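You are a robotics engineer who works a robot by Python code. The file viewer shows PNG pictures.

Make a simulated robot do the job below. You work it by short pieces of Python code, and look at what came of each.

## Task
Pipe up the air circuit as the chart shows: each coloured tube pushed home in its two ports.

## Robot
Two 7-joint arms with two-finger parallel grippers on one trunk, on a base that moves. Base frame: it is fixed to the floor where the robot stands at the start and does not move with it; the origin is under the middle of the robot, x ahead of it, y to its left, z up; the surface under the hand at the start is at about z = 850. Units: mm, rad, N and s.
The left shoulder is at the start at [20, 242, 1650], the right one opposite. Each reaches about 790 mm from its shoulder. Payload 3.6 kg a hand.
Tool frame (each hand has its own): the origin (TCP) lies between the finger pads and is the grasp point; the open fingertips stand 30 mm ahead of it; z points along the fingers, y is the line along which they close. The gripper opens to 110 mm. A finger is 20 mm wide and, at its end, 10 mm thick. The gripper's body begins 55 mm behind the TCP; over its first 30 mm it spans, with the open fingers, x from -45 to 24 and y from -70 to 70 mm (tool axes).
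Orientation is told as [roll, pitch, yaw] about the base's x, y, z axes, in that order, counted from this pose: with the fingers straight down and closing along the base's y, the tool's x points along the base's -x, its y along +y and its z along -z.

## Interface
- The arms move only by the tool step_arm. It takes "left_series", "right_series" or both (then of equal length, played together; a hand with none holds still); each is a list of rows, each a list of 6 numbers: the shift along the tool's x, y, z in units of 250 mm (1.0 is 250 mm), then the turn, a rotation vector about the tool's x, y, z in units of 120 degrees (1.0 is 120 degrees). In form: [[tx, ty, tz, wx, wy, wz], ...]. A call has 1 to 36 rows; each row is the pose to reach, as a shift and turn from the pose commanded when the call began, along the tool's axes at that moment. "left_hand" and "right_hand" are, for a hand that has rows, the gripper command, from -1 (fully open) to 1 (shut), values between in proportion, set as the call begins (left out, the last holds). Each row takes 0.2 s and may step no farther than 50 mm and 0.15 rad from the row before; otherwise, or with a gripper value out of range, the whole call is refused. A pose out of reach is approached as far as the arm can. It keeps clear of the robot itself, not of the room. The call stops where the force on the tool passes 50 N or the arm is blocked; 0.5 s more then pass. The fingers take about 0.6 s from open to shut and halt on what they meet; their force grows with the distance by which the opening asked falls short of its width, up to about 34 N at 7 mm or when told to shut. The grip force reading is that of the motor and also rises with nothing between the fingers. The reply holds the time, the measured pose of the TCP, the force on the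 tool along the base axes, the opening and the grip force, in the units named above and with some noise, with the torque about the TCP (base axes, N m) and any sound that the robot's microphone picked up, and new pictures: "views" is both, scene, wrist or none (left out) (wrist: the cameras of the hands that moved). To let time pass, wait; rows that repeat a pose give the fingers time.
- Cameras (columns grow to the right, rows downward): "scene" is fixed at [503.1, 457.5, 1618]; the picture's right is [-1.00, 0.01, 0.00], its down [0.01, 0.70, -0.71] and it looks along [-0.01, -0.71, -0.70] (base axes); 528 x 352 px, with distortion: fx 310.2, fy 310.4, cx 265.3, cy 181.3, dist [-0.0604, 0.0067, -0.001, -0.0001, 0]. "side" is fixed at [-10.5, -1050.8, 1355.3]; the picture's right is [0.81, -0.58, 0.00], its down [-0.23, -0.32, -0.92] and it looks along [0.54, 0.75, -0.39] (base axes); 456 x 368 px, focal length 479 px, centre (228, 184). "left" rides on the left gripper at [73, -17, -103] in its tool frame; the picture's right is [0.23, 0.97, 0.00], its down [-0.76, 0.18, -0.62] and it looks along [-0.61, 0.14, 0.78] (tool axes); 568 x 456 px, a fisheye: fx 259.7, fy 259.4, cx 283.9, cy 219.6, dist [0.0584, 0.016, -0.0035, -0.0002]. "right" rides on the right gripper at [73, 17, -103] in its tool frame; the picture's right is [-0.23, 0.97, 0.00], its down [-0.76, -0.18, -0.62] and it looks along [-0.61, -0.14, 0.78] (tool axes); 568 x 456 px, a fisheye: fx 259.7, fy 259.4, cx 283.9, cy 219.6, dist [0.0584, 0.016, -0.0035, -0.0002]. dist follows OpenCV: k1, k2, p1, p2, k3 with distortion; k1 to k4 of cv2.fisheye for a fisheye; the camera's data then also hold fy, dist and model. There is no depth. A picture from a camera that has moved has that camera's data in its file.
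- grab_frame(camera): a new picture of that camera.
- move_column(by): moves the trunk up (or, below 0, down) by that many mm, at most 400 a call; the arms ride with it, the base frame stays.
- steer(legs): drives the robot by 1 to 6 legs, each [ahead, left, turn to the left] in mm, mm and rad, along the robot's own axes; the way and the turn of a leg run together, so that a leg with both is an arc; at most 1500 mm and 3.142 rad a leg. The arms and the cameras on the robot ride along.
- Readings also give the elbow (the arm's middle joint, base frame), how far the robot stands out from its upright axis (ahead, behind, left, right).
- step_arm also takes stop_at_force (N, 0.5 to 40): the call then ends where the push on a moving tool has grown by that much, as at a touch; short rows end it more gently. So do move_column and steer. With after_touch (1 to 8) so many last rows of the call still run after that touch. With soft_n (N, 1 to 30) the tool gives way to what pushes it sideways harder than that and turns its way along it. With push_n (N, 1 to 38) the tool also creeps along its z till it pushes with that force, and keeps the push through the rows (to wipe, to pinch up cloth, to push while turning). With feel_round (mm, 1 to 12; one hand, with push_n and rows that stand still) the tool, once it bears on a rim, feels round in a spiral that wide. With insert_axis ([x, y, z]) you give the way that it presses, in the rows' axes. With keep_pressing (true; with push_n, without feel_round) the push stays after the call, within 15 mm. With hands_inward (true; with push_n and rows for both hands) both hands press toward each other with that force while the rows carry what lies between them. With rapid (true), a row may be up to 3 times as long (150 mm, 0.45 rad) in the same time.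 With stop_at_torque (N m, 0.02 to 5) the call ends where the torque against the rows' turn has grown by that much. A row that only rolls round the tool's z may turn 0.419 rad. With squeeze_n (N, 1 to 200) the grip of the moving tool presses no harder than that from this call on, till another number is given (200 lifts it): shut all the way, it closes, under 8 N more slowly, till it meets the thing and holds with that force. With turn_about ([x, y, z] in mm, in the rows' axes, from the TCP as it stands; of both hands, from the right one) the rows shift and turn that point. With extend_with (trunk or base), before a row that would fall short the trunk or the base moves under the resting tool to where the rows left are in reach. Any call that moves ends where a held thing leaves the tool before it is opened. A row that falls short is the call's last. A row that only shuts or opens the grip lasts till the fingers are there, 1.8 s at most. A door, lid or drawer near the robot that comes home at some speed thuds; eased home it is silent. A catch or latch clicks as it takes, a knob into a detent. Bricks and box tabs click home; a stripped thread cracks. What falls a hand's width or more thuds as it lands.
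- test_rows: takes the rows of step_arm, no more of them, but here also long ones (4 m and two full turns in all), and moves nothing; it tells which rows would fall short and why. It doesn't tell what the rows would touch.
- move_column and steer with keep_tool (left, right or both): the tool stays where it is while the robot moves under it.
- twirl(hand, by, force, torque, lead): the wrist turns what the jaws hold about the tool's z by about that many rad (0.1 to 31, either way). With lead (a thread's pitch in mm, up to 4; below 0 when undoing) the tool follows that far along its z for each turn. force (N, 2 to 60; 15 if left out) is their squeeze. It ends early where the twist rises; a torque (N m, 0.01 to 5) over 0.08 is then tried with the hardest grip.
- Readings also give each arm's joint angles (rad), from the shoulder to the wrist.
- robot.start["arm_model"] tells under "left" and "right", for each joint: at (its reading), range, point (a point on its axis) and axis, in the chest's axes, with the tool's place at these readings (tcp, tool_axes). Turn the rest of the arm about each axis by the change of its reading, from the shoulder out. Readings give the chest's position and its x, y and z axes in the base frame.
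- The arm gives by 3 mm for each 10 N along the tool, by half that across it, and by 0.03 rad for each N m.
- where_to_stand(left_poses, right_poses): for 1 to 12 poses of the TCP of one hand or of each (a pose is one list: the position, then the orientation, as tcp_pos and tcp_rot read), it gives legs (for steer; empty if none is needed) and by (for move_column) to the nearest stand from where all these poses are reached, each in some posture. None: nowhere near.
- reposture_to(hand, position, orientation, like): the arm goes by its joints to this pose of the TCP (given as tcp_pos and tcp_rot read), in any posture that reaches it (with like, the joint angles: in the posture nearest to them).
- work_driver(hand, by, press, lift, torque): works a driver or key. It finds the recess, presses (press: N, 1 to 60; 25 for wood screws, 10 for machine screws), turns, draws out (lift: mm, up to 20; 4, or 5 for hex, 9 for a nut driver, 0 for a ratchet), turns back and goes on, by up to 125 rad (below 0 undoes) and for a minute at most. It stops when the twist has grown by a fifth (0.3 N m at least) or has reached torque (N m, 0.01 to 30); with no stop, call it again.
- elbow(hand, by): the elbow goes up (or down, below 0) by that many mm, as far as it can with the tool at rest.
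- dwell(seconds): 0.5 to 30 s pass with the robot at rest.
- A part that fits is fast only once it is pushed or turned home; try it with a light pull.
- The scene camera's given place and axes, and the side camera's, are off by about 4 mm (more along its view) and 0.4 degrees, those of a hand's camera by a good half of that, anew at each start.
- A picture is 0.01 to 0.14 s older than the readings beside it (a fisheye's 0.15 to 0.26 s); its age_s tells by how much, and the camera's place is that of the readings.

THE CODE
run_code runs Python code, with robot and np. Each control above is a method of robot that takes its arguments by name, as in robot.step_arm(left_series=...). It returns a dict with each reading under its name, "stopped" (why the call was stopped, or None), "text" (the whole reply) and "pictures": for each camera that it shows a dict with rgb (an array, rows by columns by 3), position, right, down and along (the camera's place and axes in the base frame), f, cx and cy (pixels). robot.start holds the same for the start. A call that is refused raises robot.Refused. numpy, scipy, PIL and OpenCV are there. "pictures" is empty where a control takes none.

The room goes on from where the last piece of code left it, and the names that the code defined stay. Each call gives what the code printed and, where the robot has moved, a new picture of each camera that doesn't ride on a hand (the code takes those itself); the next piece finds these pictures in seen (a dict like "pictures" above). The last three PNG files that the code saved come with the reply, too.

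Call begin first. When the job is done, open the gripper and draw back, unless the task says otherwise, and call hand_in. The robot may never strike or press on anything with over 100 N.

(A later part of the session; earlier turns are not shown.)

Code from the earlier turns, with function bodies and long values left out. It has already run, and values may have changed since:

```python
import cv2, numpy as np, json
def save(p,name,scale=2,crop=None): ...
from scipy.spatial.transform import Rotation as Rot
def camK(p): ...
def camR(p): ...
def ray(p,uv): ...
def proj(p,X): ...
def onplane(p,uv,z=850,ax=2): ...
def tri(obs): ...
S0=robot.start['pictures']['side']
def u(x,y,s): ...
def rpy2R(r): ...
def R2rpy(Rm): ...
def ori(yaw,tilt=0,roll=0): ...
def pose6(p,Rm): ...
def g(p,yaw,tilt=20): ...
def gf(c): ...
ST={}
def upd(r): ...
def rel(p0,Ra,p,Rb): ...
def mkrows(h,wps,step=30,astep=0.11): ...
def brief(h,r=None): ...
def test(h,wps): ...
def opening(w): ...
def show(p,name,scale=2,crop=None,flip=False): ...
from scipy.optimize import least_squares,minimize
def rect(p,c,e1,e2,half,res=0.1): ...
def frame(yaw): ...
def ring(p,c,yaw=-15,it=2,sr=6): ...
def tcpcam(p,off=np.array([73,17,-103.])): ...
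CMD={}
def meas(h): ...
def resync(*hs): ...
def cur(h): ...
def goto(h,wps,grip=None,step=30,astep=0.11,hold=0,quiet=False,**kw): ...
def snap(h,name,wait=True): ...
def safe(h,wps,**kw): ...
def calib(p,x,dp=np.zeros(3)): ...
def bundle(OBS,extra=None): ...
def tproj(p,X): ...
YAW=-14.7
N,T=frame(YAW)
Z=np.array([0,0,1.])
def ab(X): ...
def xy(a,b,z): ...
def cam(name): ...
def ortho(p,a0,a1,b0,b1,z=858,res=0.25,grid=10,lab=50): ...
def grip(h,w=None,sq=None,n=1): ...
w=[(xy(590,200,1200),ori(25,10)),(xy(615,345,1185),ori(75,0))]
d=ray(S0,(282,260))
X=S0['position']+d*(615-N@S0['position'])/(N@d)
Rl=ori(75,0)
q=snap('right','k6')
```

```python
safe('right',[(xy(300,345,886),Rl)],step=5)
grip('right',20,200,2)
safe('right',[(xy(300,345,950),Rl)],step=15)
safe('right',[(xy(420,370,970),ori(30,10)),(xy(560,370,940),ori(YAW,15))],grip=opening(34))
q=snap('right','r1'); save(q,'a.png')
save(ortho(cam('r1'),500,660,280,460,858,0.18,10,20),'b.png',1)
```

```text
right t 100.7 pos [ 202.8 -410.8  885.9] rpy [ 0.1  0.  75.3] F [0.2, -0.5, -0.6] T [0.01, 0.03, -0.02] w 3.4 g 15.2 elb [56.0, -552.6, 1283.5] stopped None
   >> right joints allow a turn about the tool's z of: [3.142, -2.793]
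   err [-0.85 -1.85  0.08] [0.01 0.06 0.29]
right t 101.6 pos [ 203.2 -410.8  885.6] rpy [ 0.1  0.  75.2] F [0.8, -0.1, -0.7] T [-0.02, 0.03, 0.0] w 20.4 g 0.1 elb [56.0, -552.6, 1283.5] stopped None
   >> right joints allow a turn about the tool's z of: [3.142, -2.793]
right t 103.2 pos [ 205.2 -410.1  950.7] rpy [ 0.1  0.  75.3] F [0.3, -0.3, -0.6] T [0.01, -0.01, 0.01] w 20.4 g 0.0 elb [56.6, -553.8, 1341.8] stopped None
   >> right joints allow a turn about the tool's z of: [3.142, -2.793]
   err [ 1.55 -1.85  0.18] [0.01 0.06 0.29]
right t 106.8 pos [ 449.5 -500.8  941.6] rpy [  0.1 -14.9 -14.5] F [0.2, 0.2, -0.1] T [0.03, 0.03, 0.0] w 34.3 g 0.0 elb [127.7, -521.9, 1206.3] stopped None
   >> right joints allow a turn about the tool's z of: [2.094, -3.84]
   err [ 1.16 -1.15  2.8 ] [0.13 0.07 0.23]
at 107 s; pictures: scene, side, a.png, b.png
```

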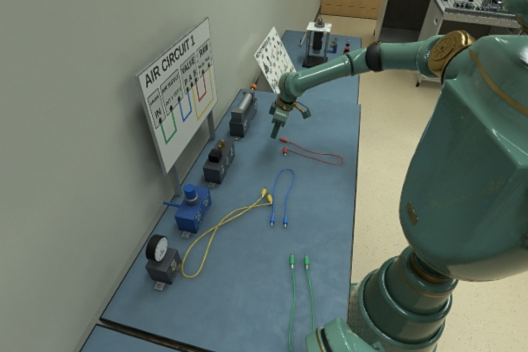

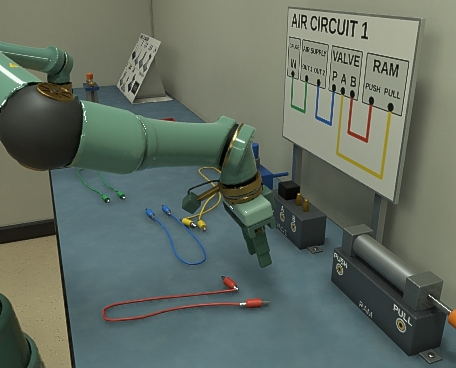

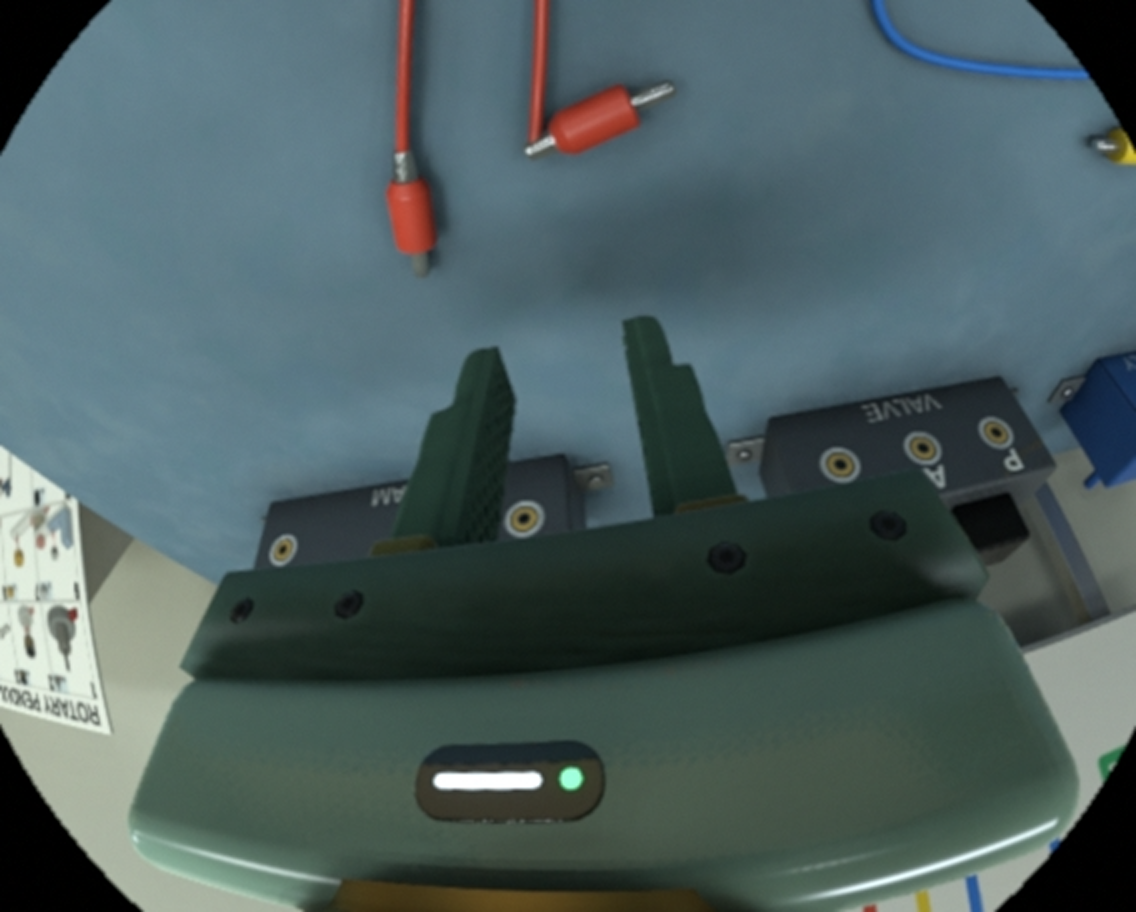

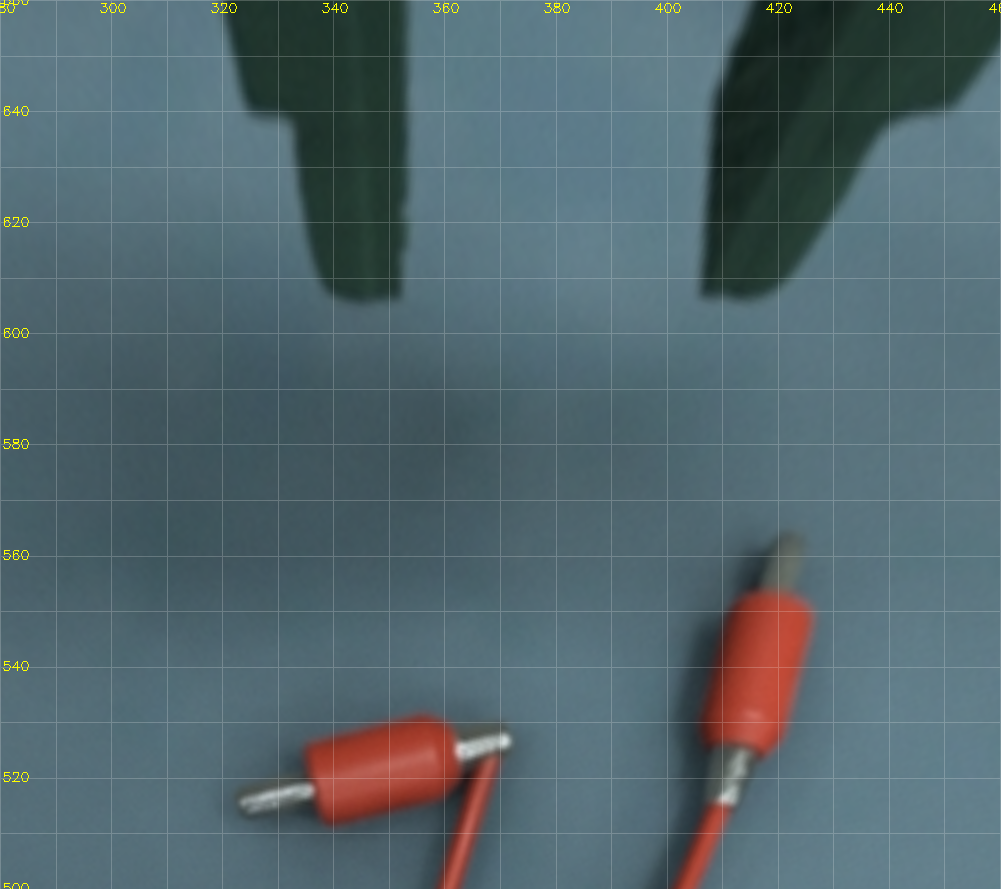

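```python
def cmask(rgb,col):
    f=rgb.astype(np.float32)+4; r,g,b=f[...,0],f[...,1],f[...,2]; s=r+g+b
    if col=='red': m=((r-np.maximum(g,b))/s-0.06)/0.16
    elif col=='yellow': m=((np.minimum(r,g)-b)/s-0.04)/0.14
    elif col=='blue': m=((b-r)/s-0.17)/0.12
    elif col=='green': m=((g-np.maximum(r,b))/s-0.03)/0.12
    return np.clip(m,0,1)
PROF=[8.0,21.0,5.0,26.0]
def perp(d):
    e1=np.cross(d,[0,0,1.]); e1/=np.linalg.norm(e1); return e1,np.cross(d,e1)
def circ(F,d,s,r,n=40):
    e1,e2=perp(d); th=np.linspace(0,2*np.pi,n,endpoint=False)
    return F-s*d+r*(np.cos(th)[:,None]*e1+np.sin(th)[:,None]*e2)
def hull(p,pts):
    uv=proj(p,pts).astype(np.float32); return cv2.convexHull(uv).reshape(-1,2)
def bodyhull(p,F,d,prof=None):
    r,l,r2,l2=prof if prof is not None else PROF
    return hull(p,np.vstack([circ(F,d,0,r),circ(F,d,l,r),circ(F,d,l2,r2)]))
def sdpoly(H,P):
    A=H;B=np.roll(H,-1,0);E=B-A;nr=np.c_[E[:,1],-E[:,0]];nr/=np.linalg.norm(nr,axis=1)[:,None]+1e-9
    if ((H.mean(0)-A)*nr).sum()>0: nr=-nr
    return (P@nr.T-(A*nr).sum(1)).max(1)
def dirv(h,el=0):
    h=np.radians(h);el=np.radians(el); return np.array([np.cos(h)*np.cos(el),np.sin(h)*np.cos(el),np.sin(el)])
STEM=14.5
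def plugres(p,m,P,F,d,prof=None):
    H=bodyhull(p,F,d,prof); mod=np.clip(0.5-sdpoly(H,P)/1.6,0,1)
    return mod-m
def region(p,F,d,pad=7):
    H=bodyhull(p,F,d); x0,y0=np.maximum(H.min(0)-pad,0).astype(int); x1,y1=np.minimum(H.max(0)+pad,[567,455]).astype(int)
    yy,xx=np.mgrid[y0:y1+1,x0:x1+1]; P=np.c_[xx.ravel(),yy.ravel()].astype(float)
    keep=sdpoly(H,P)<pad
    Hf=hull(p,np.vstack([circ(F,d,25,4.5),circ(F,d,45,4.5)])); keep&=sdpoly(Hf,P)>1.5
    Hs=hull(p,np.vstack([circ(F,d,0,3.5),circ(F,d,-15,3.5)]))
    if (p['position']-F)@d>0: keep&=sdpoly(Hs,P)>1.5
    return P[keep]
def drawplug(p,F,d,scale=6,half=55,extra=None):
    c=proj(p,F-8*d); x0=int(np.clip(c[0]-half,0,568-2*half)); y0=int(np.clip(c[1]-half,0,456-2*half))
    im=cv2.resize(p['rgb'][y0:y0+2*half,x0:x0+2*half],None,fx=scale,fy=scale,interpolation=cv2.INTER_CUBIC).copy()
    def dr(H,col): cv2.polylines(im,[np.round(((H-[x0,y0]+.5)*scale-.5)*16).astype(np.int32)],True,col,1,cv2.LINE_AA,4)
    dr(bodyhull(p,F,d),(255,255,255)); dr(hull(p,np.vstack([circ(F,d,0,2.8),circ(F,d,-STEM+1.5,2.8),circ(F,d,-STEM,1.8)])),(0,255,255))
    dr(hull(p,np.vstack([circ(F,d,26,3.3),circ(F,d,35,3)])),(255,0,255))
    for H in extra or []: dr(H,(255,255,0))
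    return im
def fitplug(p,col,a,b,hd,z=857.8,name=None):
    """a,b: front face centre, hd: heading in base deg"""
    M=cmask(p['rgb'],col); x=np.array([a,b,hd],float)
    for pad in (12,6,5):
        P=region(p,xy(x[0],x[1],z),dirv(x[2]),pad); m=M[P[:,1].astype(int),P[:,0].astype(int)]
        s=least_squares(lambda x:plugres(p,m,P,xy(x[0],x[1],z),dirv(x[2])),x,diff_step=None,x_scale=[1,1,3],jac=lambda x:np.stack([(plugres(p,m,P,xy(*(x+e)[:2],z),dirv((x+e)[2]))-plugres(p,m,P,xy(*(x-e)[:2],z),dirv((x-e)[2])))/(2*np.abs(e).sum()) for e in np.diag([.2,.2,.6])],1)); x=s.x
    F,d=xy(x[0],x[1],z),dirv(x[2]); print('plug',col,'a,b,heading',x,'rms',round(float(np.sqrt(np.mean(s.fun**2))),3))
    im=drawplug(p,F,d)
    if name: save(im,name,1)
    return F,x[2],im
F1,h1,i1=fitplug(cam('r1'),'red',551,419,YAW-14)
F2,h2,i2=fitplug(cam('r1'),'red',519,337,YAW+103)
F3,h3,i3=fitplug(cam('k2'),'yellow',571,119,YAW-108)
save(np.hstack([i1,i2,i3]),'a.png',1)
```

```text
plug red a,b,heading [548.93 418.66 -29.5 ] rms 0.168
plug red a,b,heading [518.69 336.33  88.23] rms 0.199
plug yellow a,b,heading [ 570.23  116.75 -122.19] rms 0.185
at 107 s; pictures: a.png
```

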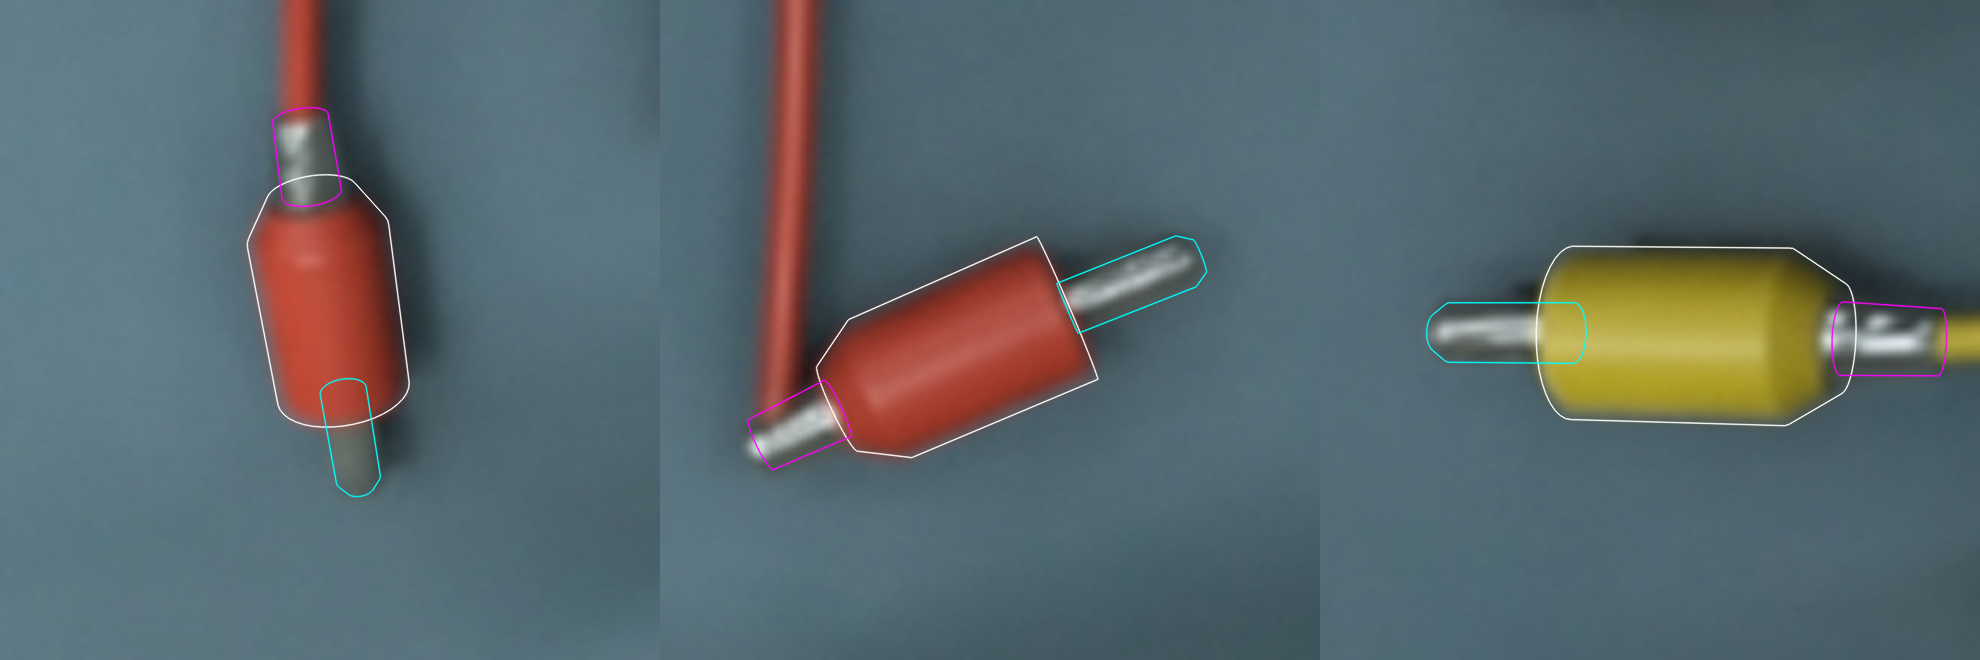

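```python
PROF=[7.5,20.0,5.0,24.0]; ZP=857.3; TILT=22
def graspTCP(F,hd,tilt=TILT,back=2.5,clear=1.0):
    d=dirv(hd); tr=np.radians(tilt); Rm=ori(hd,tilt)
    tip=np.array(F,float)-d*(back+10*np.cos(tr)); tip[2]=849.6+clear+10*np.sin(tr)
    return tip-30*Rm[:,2],Rm
def goto_fine(h,p,Rm,tol=0.6,n=2,**kw):
    """move, then trim the command so that the camera-derived TCP is at p"""
    r=safe(h,[(p,Rm)],quiet=True,**kw)
    for i in range(n):
        if r['stopped']: break
        m=meas(h); e=np.array(p)-m[0]
        if np.linalg.norm(e)<tol: break
        CMD[h]=m; r=goto(h,[(p,Rm)],quiet=True,hold=1)
    m=meas(h); CMD[h]=m; print('at',ab(m[0]),'want',ab(p),'reading',ab(ST[h+'_tcp_pos']))
    return r
F,hd,_=fitplug(cam('r1'),'red',549,418.7,-29.5,ZP)
pg,Rg=graspTCP(F,hd)
goto_fine('right',pg+[0,0,25],Rg,grip=opening(32))
q=snap('right','r2'); F,hd,im=fitplug(cam(q),'red',*ab(F)[:2],hd,ZP,'b.png'); save(q,'a.png')
```

```text
plug red a,b,heading [549.16 418.74 -29.18] rms 0.079
   err [ 1.44 -1.29  3.17] [ 0.04 -0.15  0.17]
at [526.01 413.75 906.28] want [526.88 412.98 907.16] reading [528.11 412.28 906.9 ]
plug red a,b,heading [545.27 417.23 -29.07] rms 0.141
at 110 s; pictures: scene, side, b.png, a.png
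```

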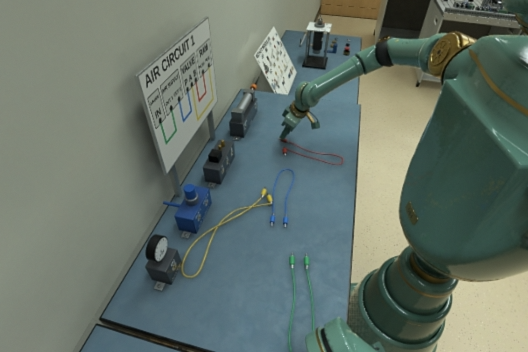

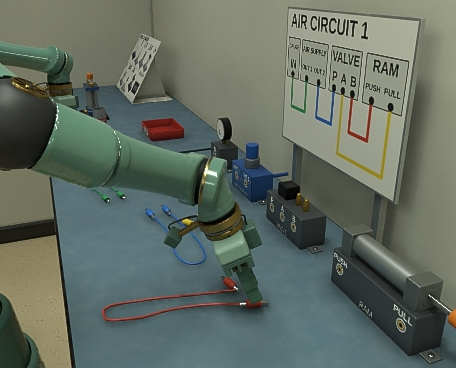

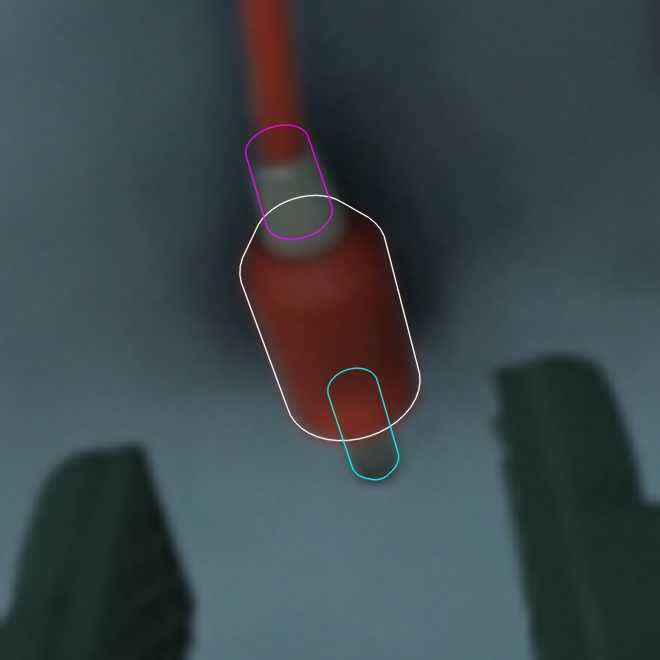

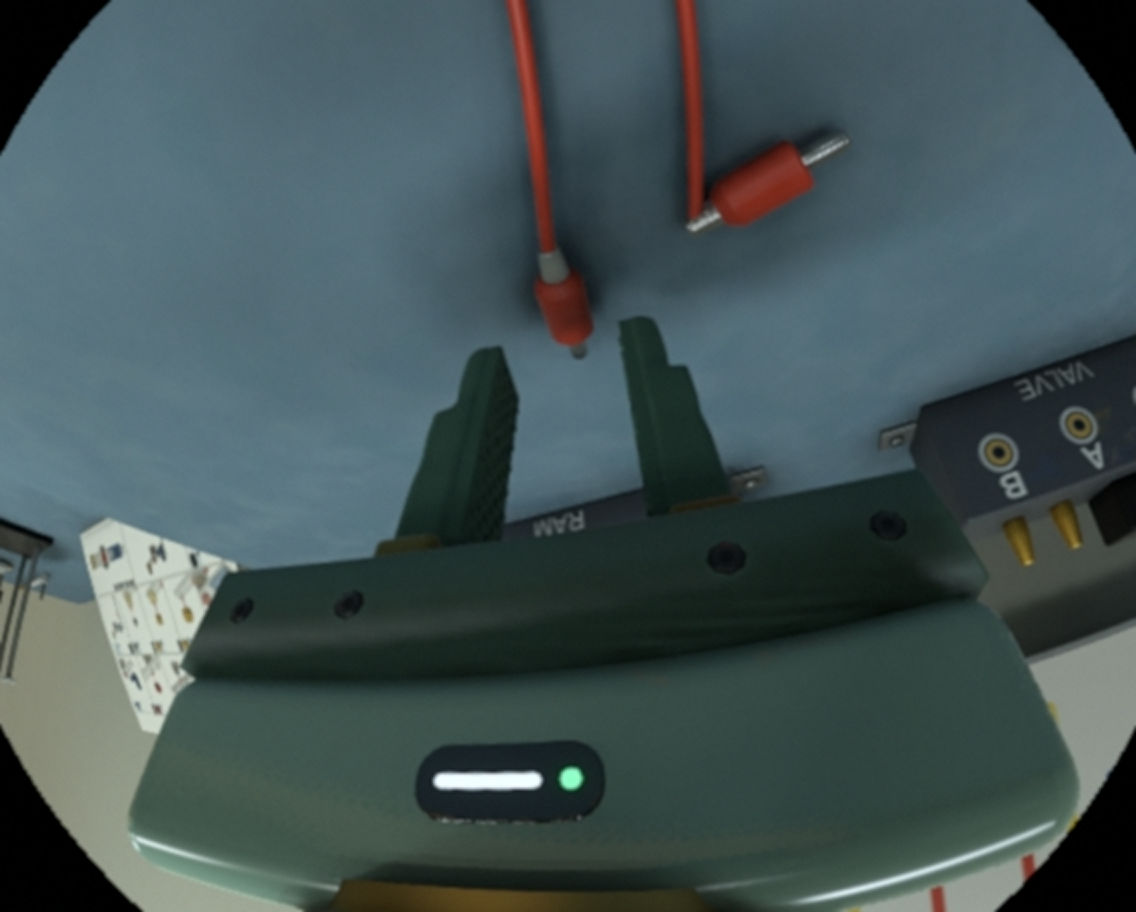

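```python
def region(p,F,d,pad=7):
    H=bodyhull(p,F,d); x0,y0=np.maximum(H.min(0)-pad,0).astype(int); x1,y1=np.minimum(H.max(0)+pad,[567,455]).astype(int)
    yy,xx=np.mgrid[y0:y1+1,x0:x1+1]; P=np.c_[xx.ravel(),yy.ravel()].astype(float)
    keep=sdpoly(H,P)<pad
    Hf=hull(p,np.vstack([circ(F,d,23.5,4.3),circ(F,d,45,4.3)])); keep&=sdpoly(Hf,P)>1.5
    Hs=hull(p,np.vstack([circ(F,d,0,3.5),circ(F,d,-15,3.5)]))
    if (p['position']-F)@d>0: keep&=sdpoly(Hs,P)>1.5
    return P[keep]
STEM=15
def drawplug(p,F,d,scale=6,half=55,extra=None):
    c=proj(p,F-8*d); x0=int(np.clip(c[0]-half,0,568-2*half)); y0=int(np.clip(c[1]-half,0,456-2*half))
    im=cv2.resize(p['rgb'][y0:y0+2*half,x0:x0+2*half],None,fx=scale,fy=scale,interpolation=cv2.INTER_CUBIC).copy()
    im=(255*(im/255.)**0.75).astype(np.uint8)
    def dr(H,col): cv2.polylines(im,[np.round(((H-[x0,y0]+.5)*scale-.5)*16).astype(np.int32)],True,col,1,cv2.LINE_AA,4)
    dr(bodyhull(p,F,d),(255,255,255)); dr(hull(p,np.vstack([circ(F,d,0,2.8),circ(F,d,-STEM+1.5,2.8),circ(F,d,-STEM,1.8)])),(0,255,255))
    dr(circ2(p,F,d,24,3.9),(255,0,255));dr(circ2(p,F,d,34,2.8),(255,0,255))
    for H in extra or []: dr(H,(255,255,0))
    return im
def circ2(p,F,d,s,r): return proj(p,circ(F,d,s,r))
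F,hd,i1=fitplug(cam('r2'),'red',*ab(F)[:2],hd,ZP)
F2,h2,i2=fitplug(cam('r2'),'red',519,337,88,ZP); fitplug(cam('r1'),'red',519,337,88,ZP)
Fa,ha,_=fitplug(cam('r1'),'red',*ab(F)[:2],hd,ZP)
F=(F+Fa)/2
pg,Rg=graspTCP(F,hd)
goto('right',[(pg+[0,0,6],Rg)],step=10,quiet=True)
def touchdown(h,depth=10,f=3):
    p0,R_=cur(h); r=goto(h,[(p0-[0,0,depth],R_)],step=1,stop_at_force=f,quiet=True); return r
r=touchdown('right')
q=snap('right','r3'); print(ab(q['tcp']),ST['right_wrist_force'])
def ontable(q,tilt):
    c=cam(q); tr=np.radians(tilt); zt=849.6+30*np.cos(tr)+10*np.sin(tr)-0.2
    c['position']=c['position']+[0,0,zt-q['tcp'][2]]; print('z corr',round(zt-q['tcp'][2],2)); return c
F,hd,i3=fitplug(ontable(q,TILT),'red',*ab(F)[:2],hd,ZP)
save(np.hstack([i1,i2,i3]),'a.png',1)
pg,Rg=graspTCP(F,hd); print(ab(pg),ab(q['tcp']))
```

```text
plug red a,b,heading [545.27 417.24 -29.08] rms 0.142
plug red a,b,heading [516.17 336.3   88.12] rms 0.14
plug red a,b,heading [518.72 336.4   88.75] rms 0.136
plug red a,b,heading [549.16 418.74 -29.18] rms 0.08
   err [ 1.97 -2.31  0.72] [-0.08  0.18  0.08]
right t 113.3 pos [ 404.7 -531.3  882. ] rpy [ -0.2 -21.9 -28.9] F [0.0, 0.8, 1.0] T [0.0, -0.01, -0.01] w 32.5 g 0.1 elb [93.3, -525.6, 1202.2] stopped stopped in row 10 (right hand): the force on the tool changed by as much as was asked; the commanded pose now lies on the row's line, as far along as the tool got
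   >> right joints allow a turn about the tool's z of: [1.92, -4.363]
   >> stopped in row 10 (right hand): the force on the tool changed by as much as was asked; the commanded pose now lies on the row's line, as far along as the tool got
   resync [ 404.1  -532.09  881.68]
[525.99 412.1  881.68] [-0.5, -0.7, 1.9]
z corr -0.72
plug red a,b,heading [546.82 416.73 -29.75] rms 0.212
[524.6  410.76 882.16] [525.99 412.1  881.68]
at 114 s; pictures: scene, side, a.png
```

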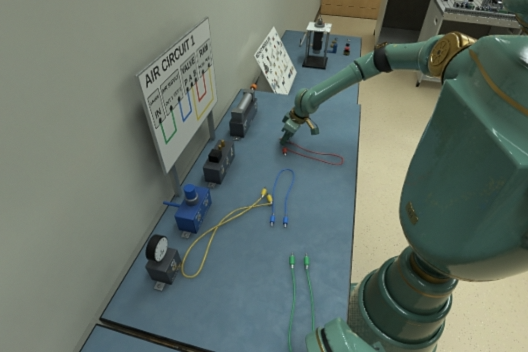

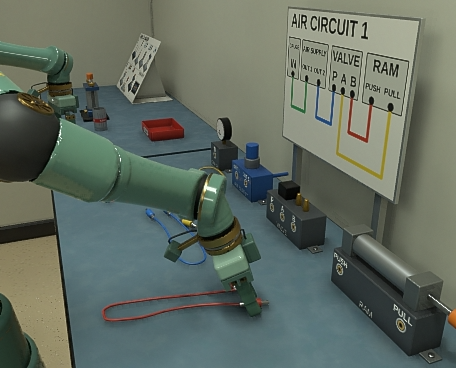

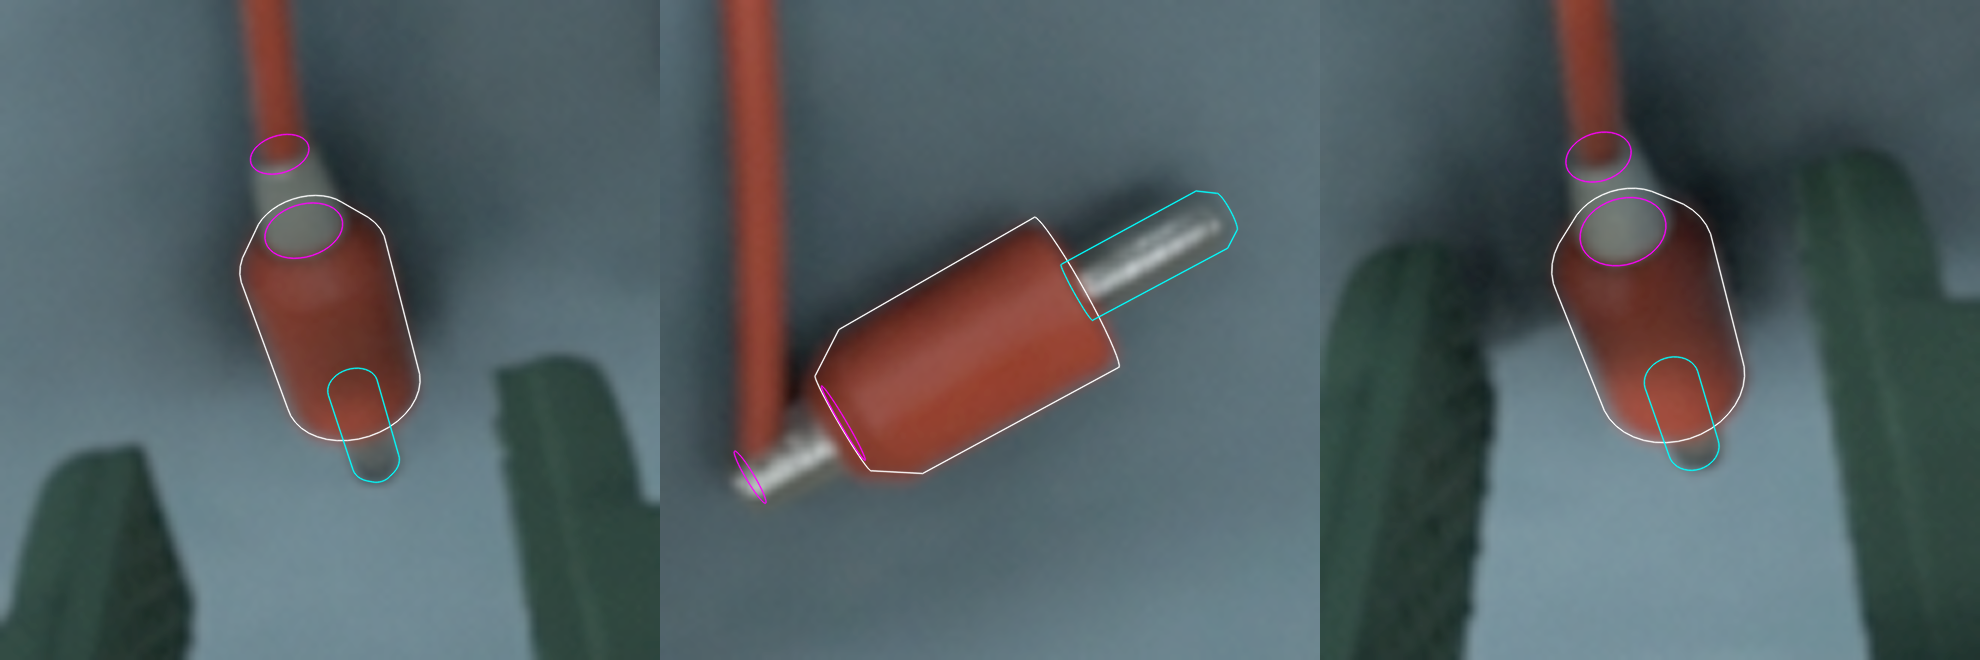

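```python
def nudge(h,d,**kw):
    p0,R_=cur(h); return goto(h,[(p0+np.array(d,float),R_)],**kw)
CMD['right']=(q['tcp'],q['Rt'])
d=pg-q['tcp']; d[2]=1.2
nudge('right',d,quiet=True,hold=1)
grip('right',sq=200)
q=snap('right','r4')
nudge('right',[0,0,33],step=6)
q2=snap('right','r5'); save(q2,'a.png')
save(np.hstack([drawplug(cam(q),F,dirv(hd)),drawplug(cam(q2),F+q2['tcp']-q['tcp'],dirv(hd))]),'b.png',1)
save(gf('side'),'c.png',6,(190,220,330,330))
```

```text
right t 114.9 pos [ 403.6 -530.4  882.5] rpy [ -0.2 -21.8 -29. ] F [0.2, -0.5, -0.2] T [-0.01, 0.01, 0.0] w 13.5 g 34.4 elb [94.2, -527.5, 1206.6] stopped None
   >> right joints allow a turn about the tool's z of: [4.538, -4.363]
right t 117.1 pos [ 402.1 -531.2  914.9] rpy [ -0.2 -21.8 -29. ] F [-0.8, -0.4, 0.2] T [-0.02, 0.0, 0.0] w 13.4 g 33.8 elb [89.0, -535.1, 1226.3] stopped None
   >> right joints allow a turn about the tool's z of: [1.745, -4.189]
   err [-0.75 -0.48 -0.39] [-0.02  0.08 -0.14]
at 118 s; pictures: scene, side, a.png, b.png, c.png
```

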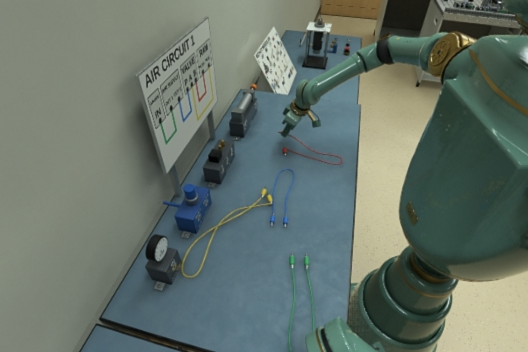

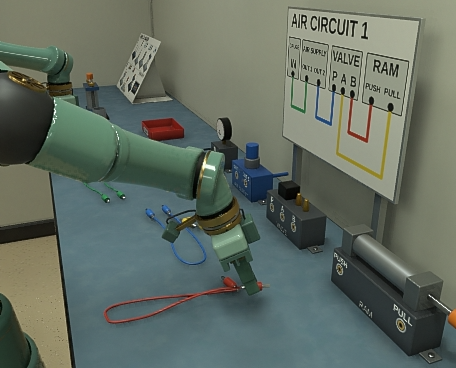

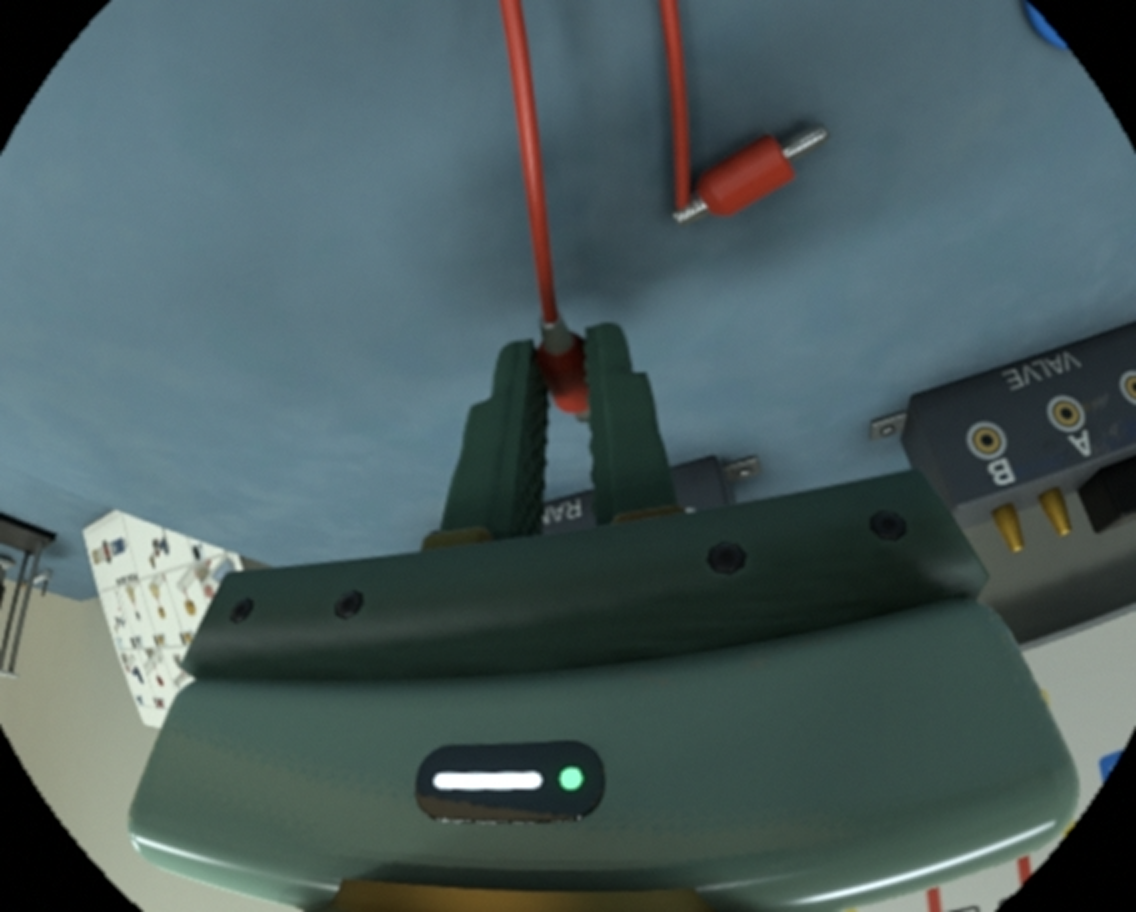

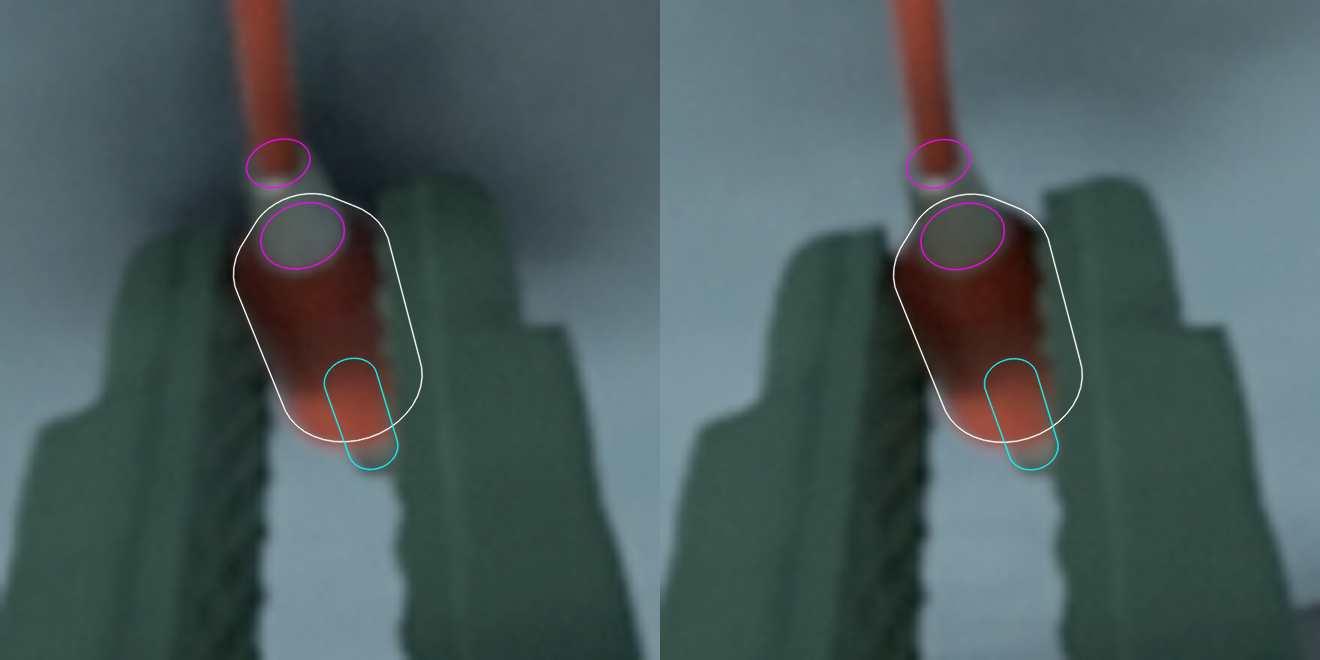

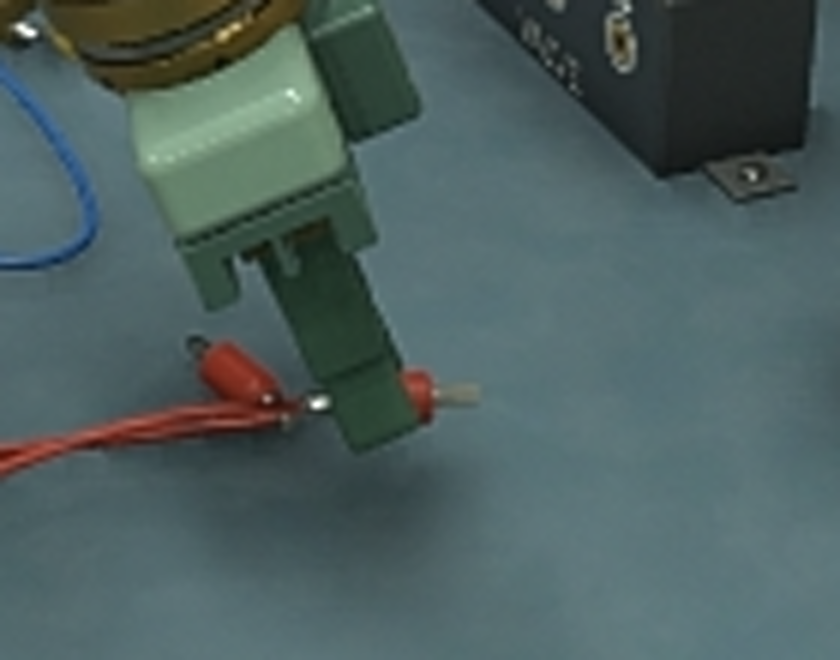

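```python
def nominal_Ftool(tilt=TILT,back=2.5,clear=1.0):
    F=np.array([0,0,ZP]); pg,Rg=graspTCP(F,0,tilt,back,clear); return Rg.T@(F-pg),Rg.T@dirv(0)
Ft,dt=nominal_Ftool(); print(Ft,dt,q['Rt'].T@(F-q['tcp']))
def occl(p,Ft=None,dt=None):
    """mask of pixels hidden by fingers, plug and gripper body; p calibrated"""
    M=np.zeros((456,568),np.uint8); w=p['w']/2
    def fill(pts):
        H=hull(p,p['tcp']+np.array(pts,float)@p['Rt'].T); cv2.fillConvexPoly(M,np.round(H).astype(np.int32),1)
    zs=np.linspace(-55,31,12)
    for s in(-1,1):
        fill([[x,s*y,z] for x in(-11,11) for y in(w,w+11) for z in zs])
        fill([[x,s*y,z] for x in(-11,11) for y in(w,w+18) for z in np.linspace(-55,3,8)])
    if Ft is not None:
        F=p['tcp']+p['Rt']@Ft; d=p['Rt']@dt
        for H in (bodyhull(p,F,d),hull(p,np.vstack([circ(F,d,0,3),circ(F,d,-15,3)]))): cv2.fillConvexPoly(M,np.round(H).astype(np.int32),1)
    if p['hand']=='right': poly=[(90,335),(100,275),(225,268),(440,228),(490,222),(510,300),(568,400),(568,456),(0,456)]
    else: poly=[(568-x,y) for x,y in [(90,335),(100,275),(225,268),(440,228),(490,215),(510,300),(568,400),(568,456),(0,456)]]
    cv2.fillPoly(M,[np.array(poly,np.int32)],1)
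    return cv2.dilate(M,np.ones((3,3),np.uint8))
def ringfit(p,c,M):
    uv=proj(p,circ(np.array(c),N,0,14)); 
    if uv.min()<3 or uv[:,0].max()>564 or uv[:,1].max()>452: return None
    H=cv2.convexHull(uv.astype(np.float32)).reshape(-1,2); x0,y0=H.min(0).astype(int);x1,y1=H.max(0).astype(int)
    yy,xx=np.mgrid[y0:y1+1,x0:x1+1]; P=np.c_[xx.ravel(),yy.ravel()]; P=P[sdpoly(H,P.astype(float))<0]; n0=len(P); P=P[M[P[:,1],P[:,0]]==0]
    if len(P)<0.3*n0 or len(P)<60: return None
    D=ray(p,P); X=p['position']+D*((N@(c-p['position']))/(D@N))[:,None]; U=np.c_[(X-c)@T,(X-c)@Z]
    I=p['rgb'][P[:,1],P[:,0]].astype(float); sg=0.9*np.linalg.norm(c-p['position'])/260
    from scipy.special import erf
    def res(x):
        rr=np.hypot(U[:,0]-x[0],U[:,1]-x[1]); st=lambda r0:0.5+0.5*erf((rr-r0)/(1.414*sg))
        A=np.c_[np.ones(len(rr)),st(3.0),st(6.6),st(7.9),st(10.6)]
        w=np.clip((12.5-rr),0,1)[:,None]
        co=np.linalg.lstsq(A*w,I*w,rcond=None)[0]; e=(A@co-I)*w
        return e.ravel()/np.sqrt((((I-(I*w).sum(0)/w.sum())*w)**2).sum())
    best=min([(np.sum(res([i,j])**2),i,j) for i in np.arange(-4,4.1,1) for j in np.arange(-4,4.1,1)])
    s=least_squares(res,[best[1]+.01,best[2]+.01]); return s.x,2*s.cost,len(P)/n0
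A0=698.7
PT={k:xy(A0,b,889.8) for k,b in dict(IN=-230,O1=-60,O2=0,P=150.1,A=200.1,B=250.1,PUSH=420,PULL=580).items()}
def rings(q,Ft=None,dt=None,keys=None):
    p=cam(q); M=occl(p,Ft,dt); out={}
    for k in keys or PT:
        if np.linalg.norm(PT[k]-p['position'])>330: continue
        r=ringfit(p,PT[k],M)
        if r is not None: out[k]=r; print('  ring',k,'db,dz',r[0],'unexpl %.2f vis %.2f'%r[1:])
    return out
def tcp_for(port,gap,Ft,dt,tilt=TILT,db=0,dz=0):
    Rm=ori(YAW,tilt); Fw=PT[port]-N*(gap+STEM)+T*db+Z*dz; return Fw-Rm@Ft,Rm
def drawport(q,port,Ft,dt,off=(0,0)):
    p=cam(q); c=PT[port]+T*off[0]+Z*off[1]
    return drawplug(p,p['tcp']+p['Rt']@Ft,p['Rt']@dt,extra=[proj(p,circ(c,N,0,r)) for r in (3,10.6)])
safe('right',[tcp_for('PUSH',25,Ft,dt,db=-10)],step=12)
q=snap('right','r6'); save(q,'a.png'); o=rings(q,Ft,dt); save(drawport(q,'PUSH',Ft,dt),'b.png',1)
print('tip',ab(q['tcp']+q['Rt']@(Ft+STEM*dt)))
```

```text
[-12.02   0.    31.67] [-0.93  0.    0.37] [-12.62  -0.01  33.38]
right t 120.1 pos [ 511.2 -559.2  914.8] rpy [  0.1 -21.9 -15. ] F [1.5, 0.7, -0.7] T [0.01, 0.0, 0.03] w 13.5 g 34.0 elb [172.4, -484.7, 1176.8] stopped None
   >> right joints allow a turn about the tool's z of: [2.618, -3.491]
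   err [ 1.57 -1.94 -1.23] [ 0.07  0.04 -0.29]
  ring A db,dz [ 1.13 -0.39] unexpl 0.05 vis 1.00
  ring B db,dz [ 0.95 -0.32] unexpl 0.04 vis 1.00
  ring PUSH db,dz [-0.08 -0.07] unexpl 0.03 vis 0.48
  ring PULL db,dz [-1.69  0.12] unexpl 0.06 vis 1.00
tip [675.59 411.67 888.53]
at 121 s; pictures: scene, side, a.png, b.png
```

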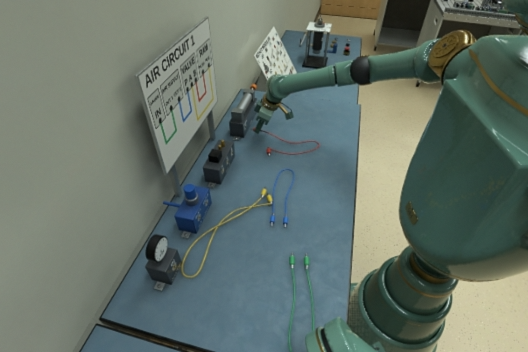

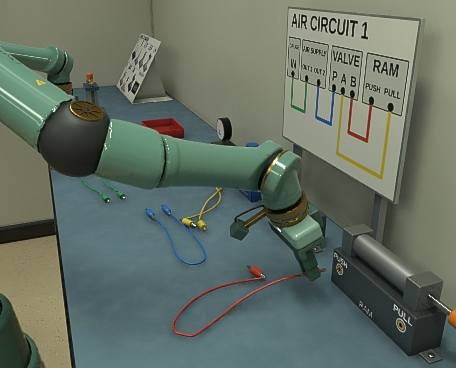

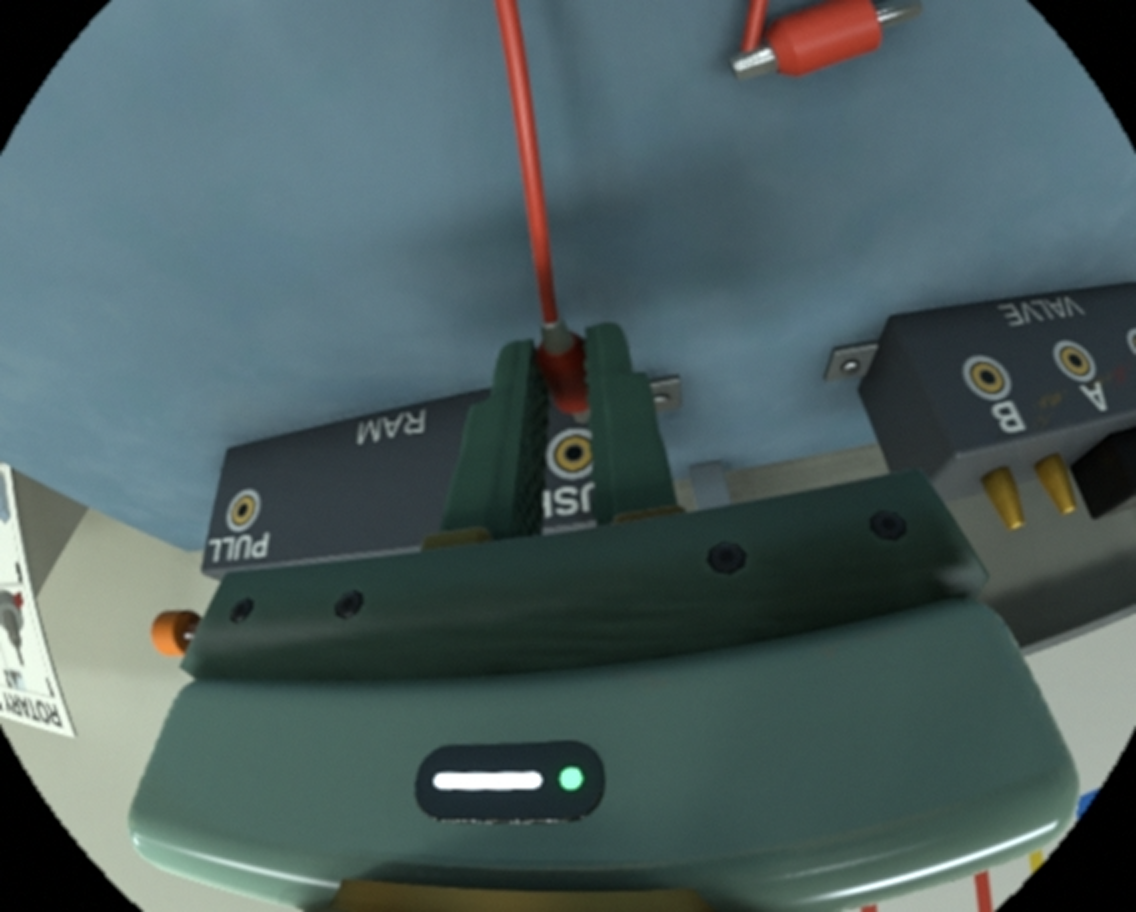

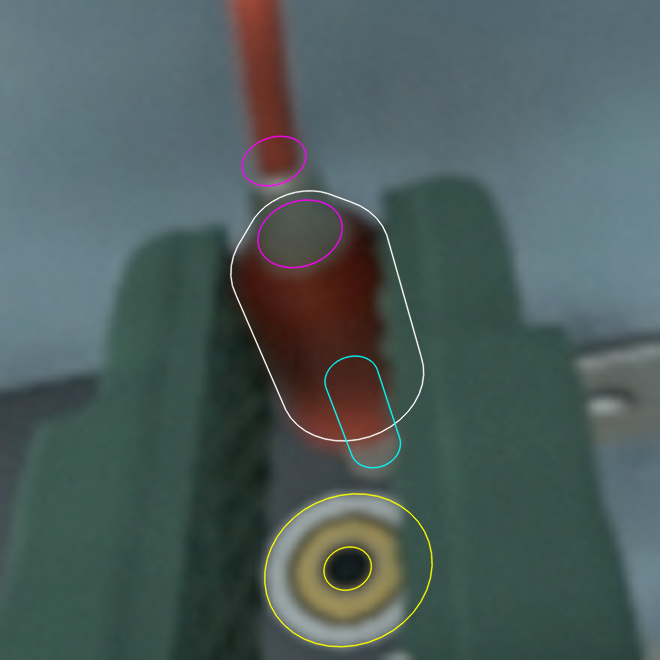

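```python
def locate(q,Ft=None,dt=None,keys=None,main=None):
    """true TCP from the rings"""
    o=rings(q,Ft,dt,keys); p=cam(q)
    o={k:v for k,v in o.items() if v[1]<0.25}
    obs={k:proj(p,PT[k]+T*v[0][0]+Z*v[0][1]) for k,v in o.items()}
    prior=0.5*(q['cmd'][0]-q['tcp']) if np.linalg.norm(q['cmd'][0]-q['tcp'])<3.5 else np.zeros(3)
    def f(x):
        c=dict(p); c['position']=p['position']+x[:3]; Rc=Rot.from_rotvec(x[3:]).as_matrix()@camR(p); c['right'],c['down'],c['along']=Rc.T
        return np.concatenate([(x[:3]-prior)/1.2,x[3:]/0.0012]+[(proj(c,PT[k])-uv)/(0.2 if k==main else 0.4) for k,uv in obs.items()])
    s=least_squares(f,np.zeros(6)); print('  correction a,b,z',ab(s.x[:3]),'cost',round(2*s.cost,1))
    return q['tcp']+s.x[:3]
def shifted(q,tcp):
    q=dict(q); q['position']=q['position']+tcp-q['tcp']; q['tcp']=tcp; return q
def approach(h,q,port,gap,Ft,dt,tilt=TILT,**kw):
    tc=locate(q,Ft,dt,main=port); print('  tip now',ab(tc+q['Rt']@(Ft+STEM*dt)),'axis',ab(q['Rt']@dt))
    CMD[h]=(tc,q['Rt'])
    return goto(h,[tcp_for(port,gap,Ft,dt,tilt,**kw)],step=5,hold=1,quiet=True)
Rn=ori(0,TILT); Ft=nominal_Ftool()[0]+Rn.T@np.array([0.5,0,0.45])
approach('right',q,'PUSH',3,Ft,dt)
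q=snap('right','r7'); tc=locate(q,Ft,dt,main='PUSH'); print('tip',ab(tc+q['Rt']@(Ft+STEM*dt)))
save(drawport(shifted(q,tc),'PUSH',Ft,dt),'b.png',1)
save(gf('side'),'c.png',8,(280,230,380,310))
```

```text
ring A db,dz [ 1.13 -0.39] unexpl 0.05 vis 1.00
  ring B db,dz [ 0.95 -0.32] unexpl 0.04 vis 1.00
  ring PUSH db,dz [-0.08 -0.07] unexpl 0.03 vis 0.47
  ring PULL db,dz [-1.69  0.12] unexpl 0.06 vis 1.00
  correction a,b,z [-1.2  -0.18  0.77] cost 1.3
  tip now [674.88 411.5  889.74] axis [ 1.    0.01 -0.  ]
   err [-1.21  2.01 -2.03] [0.2  0.12 0.21]
  ring B db,dz [ 0.43 -1.3 ] unexpl 0.04 vis 1.00
  ring PULL db,dz [ 2.58 -1.63] unexpl 0.06 vis 1.00
  correction a,b,z [ 0.94 -1.02  0.88] cost 2.7
tip [694.72 417.43 888.97]
at 126 s; pictures: scene, side, b.png, c.png
```

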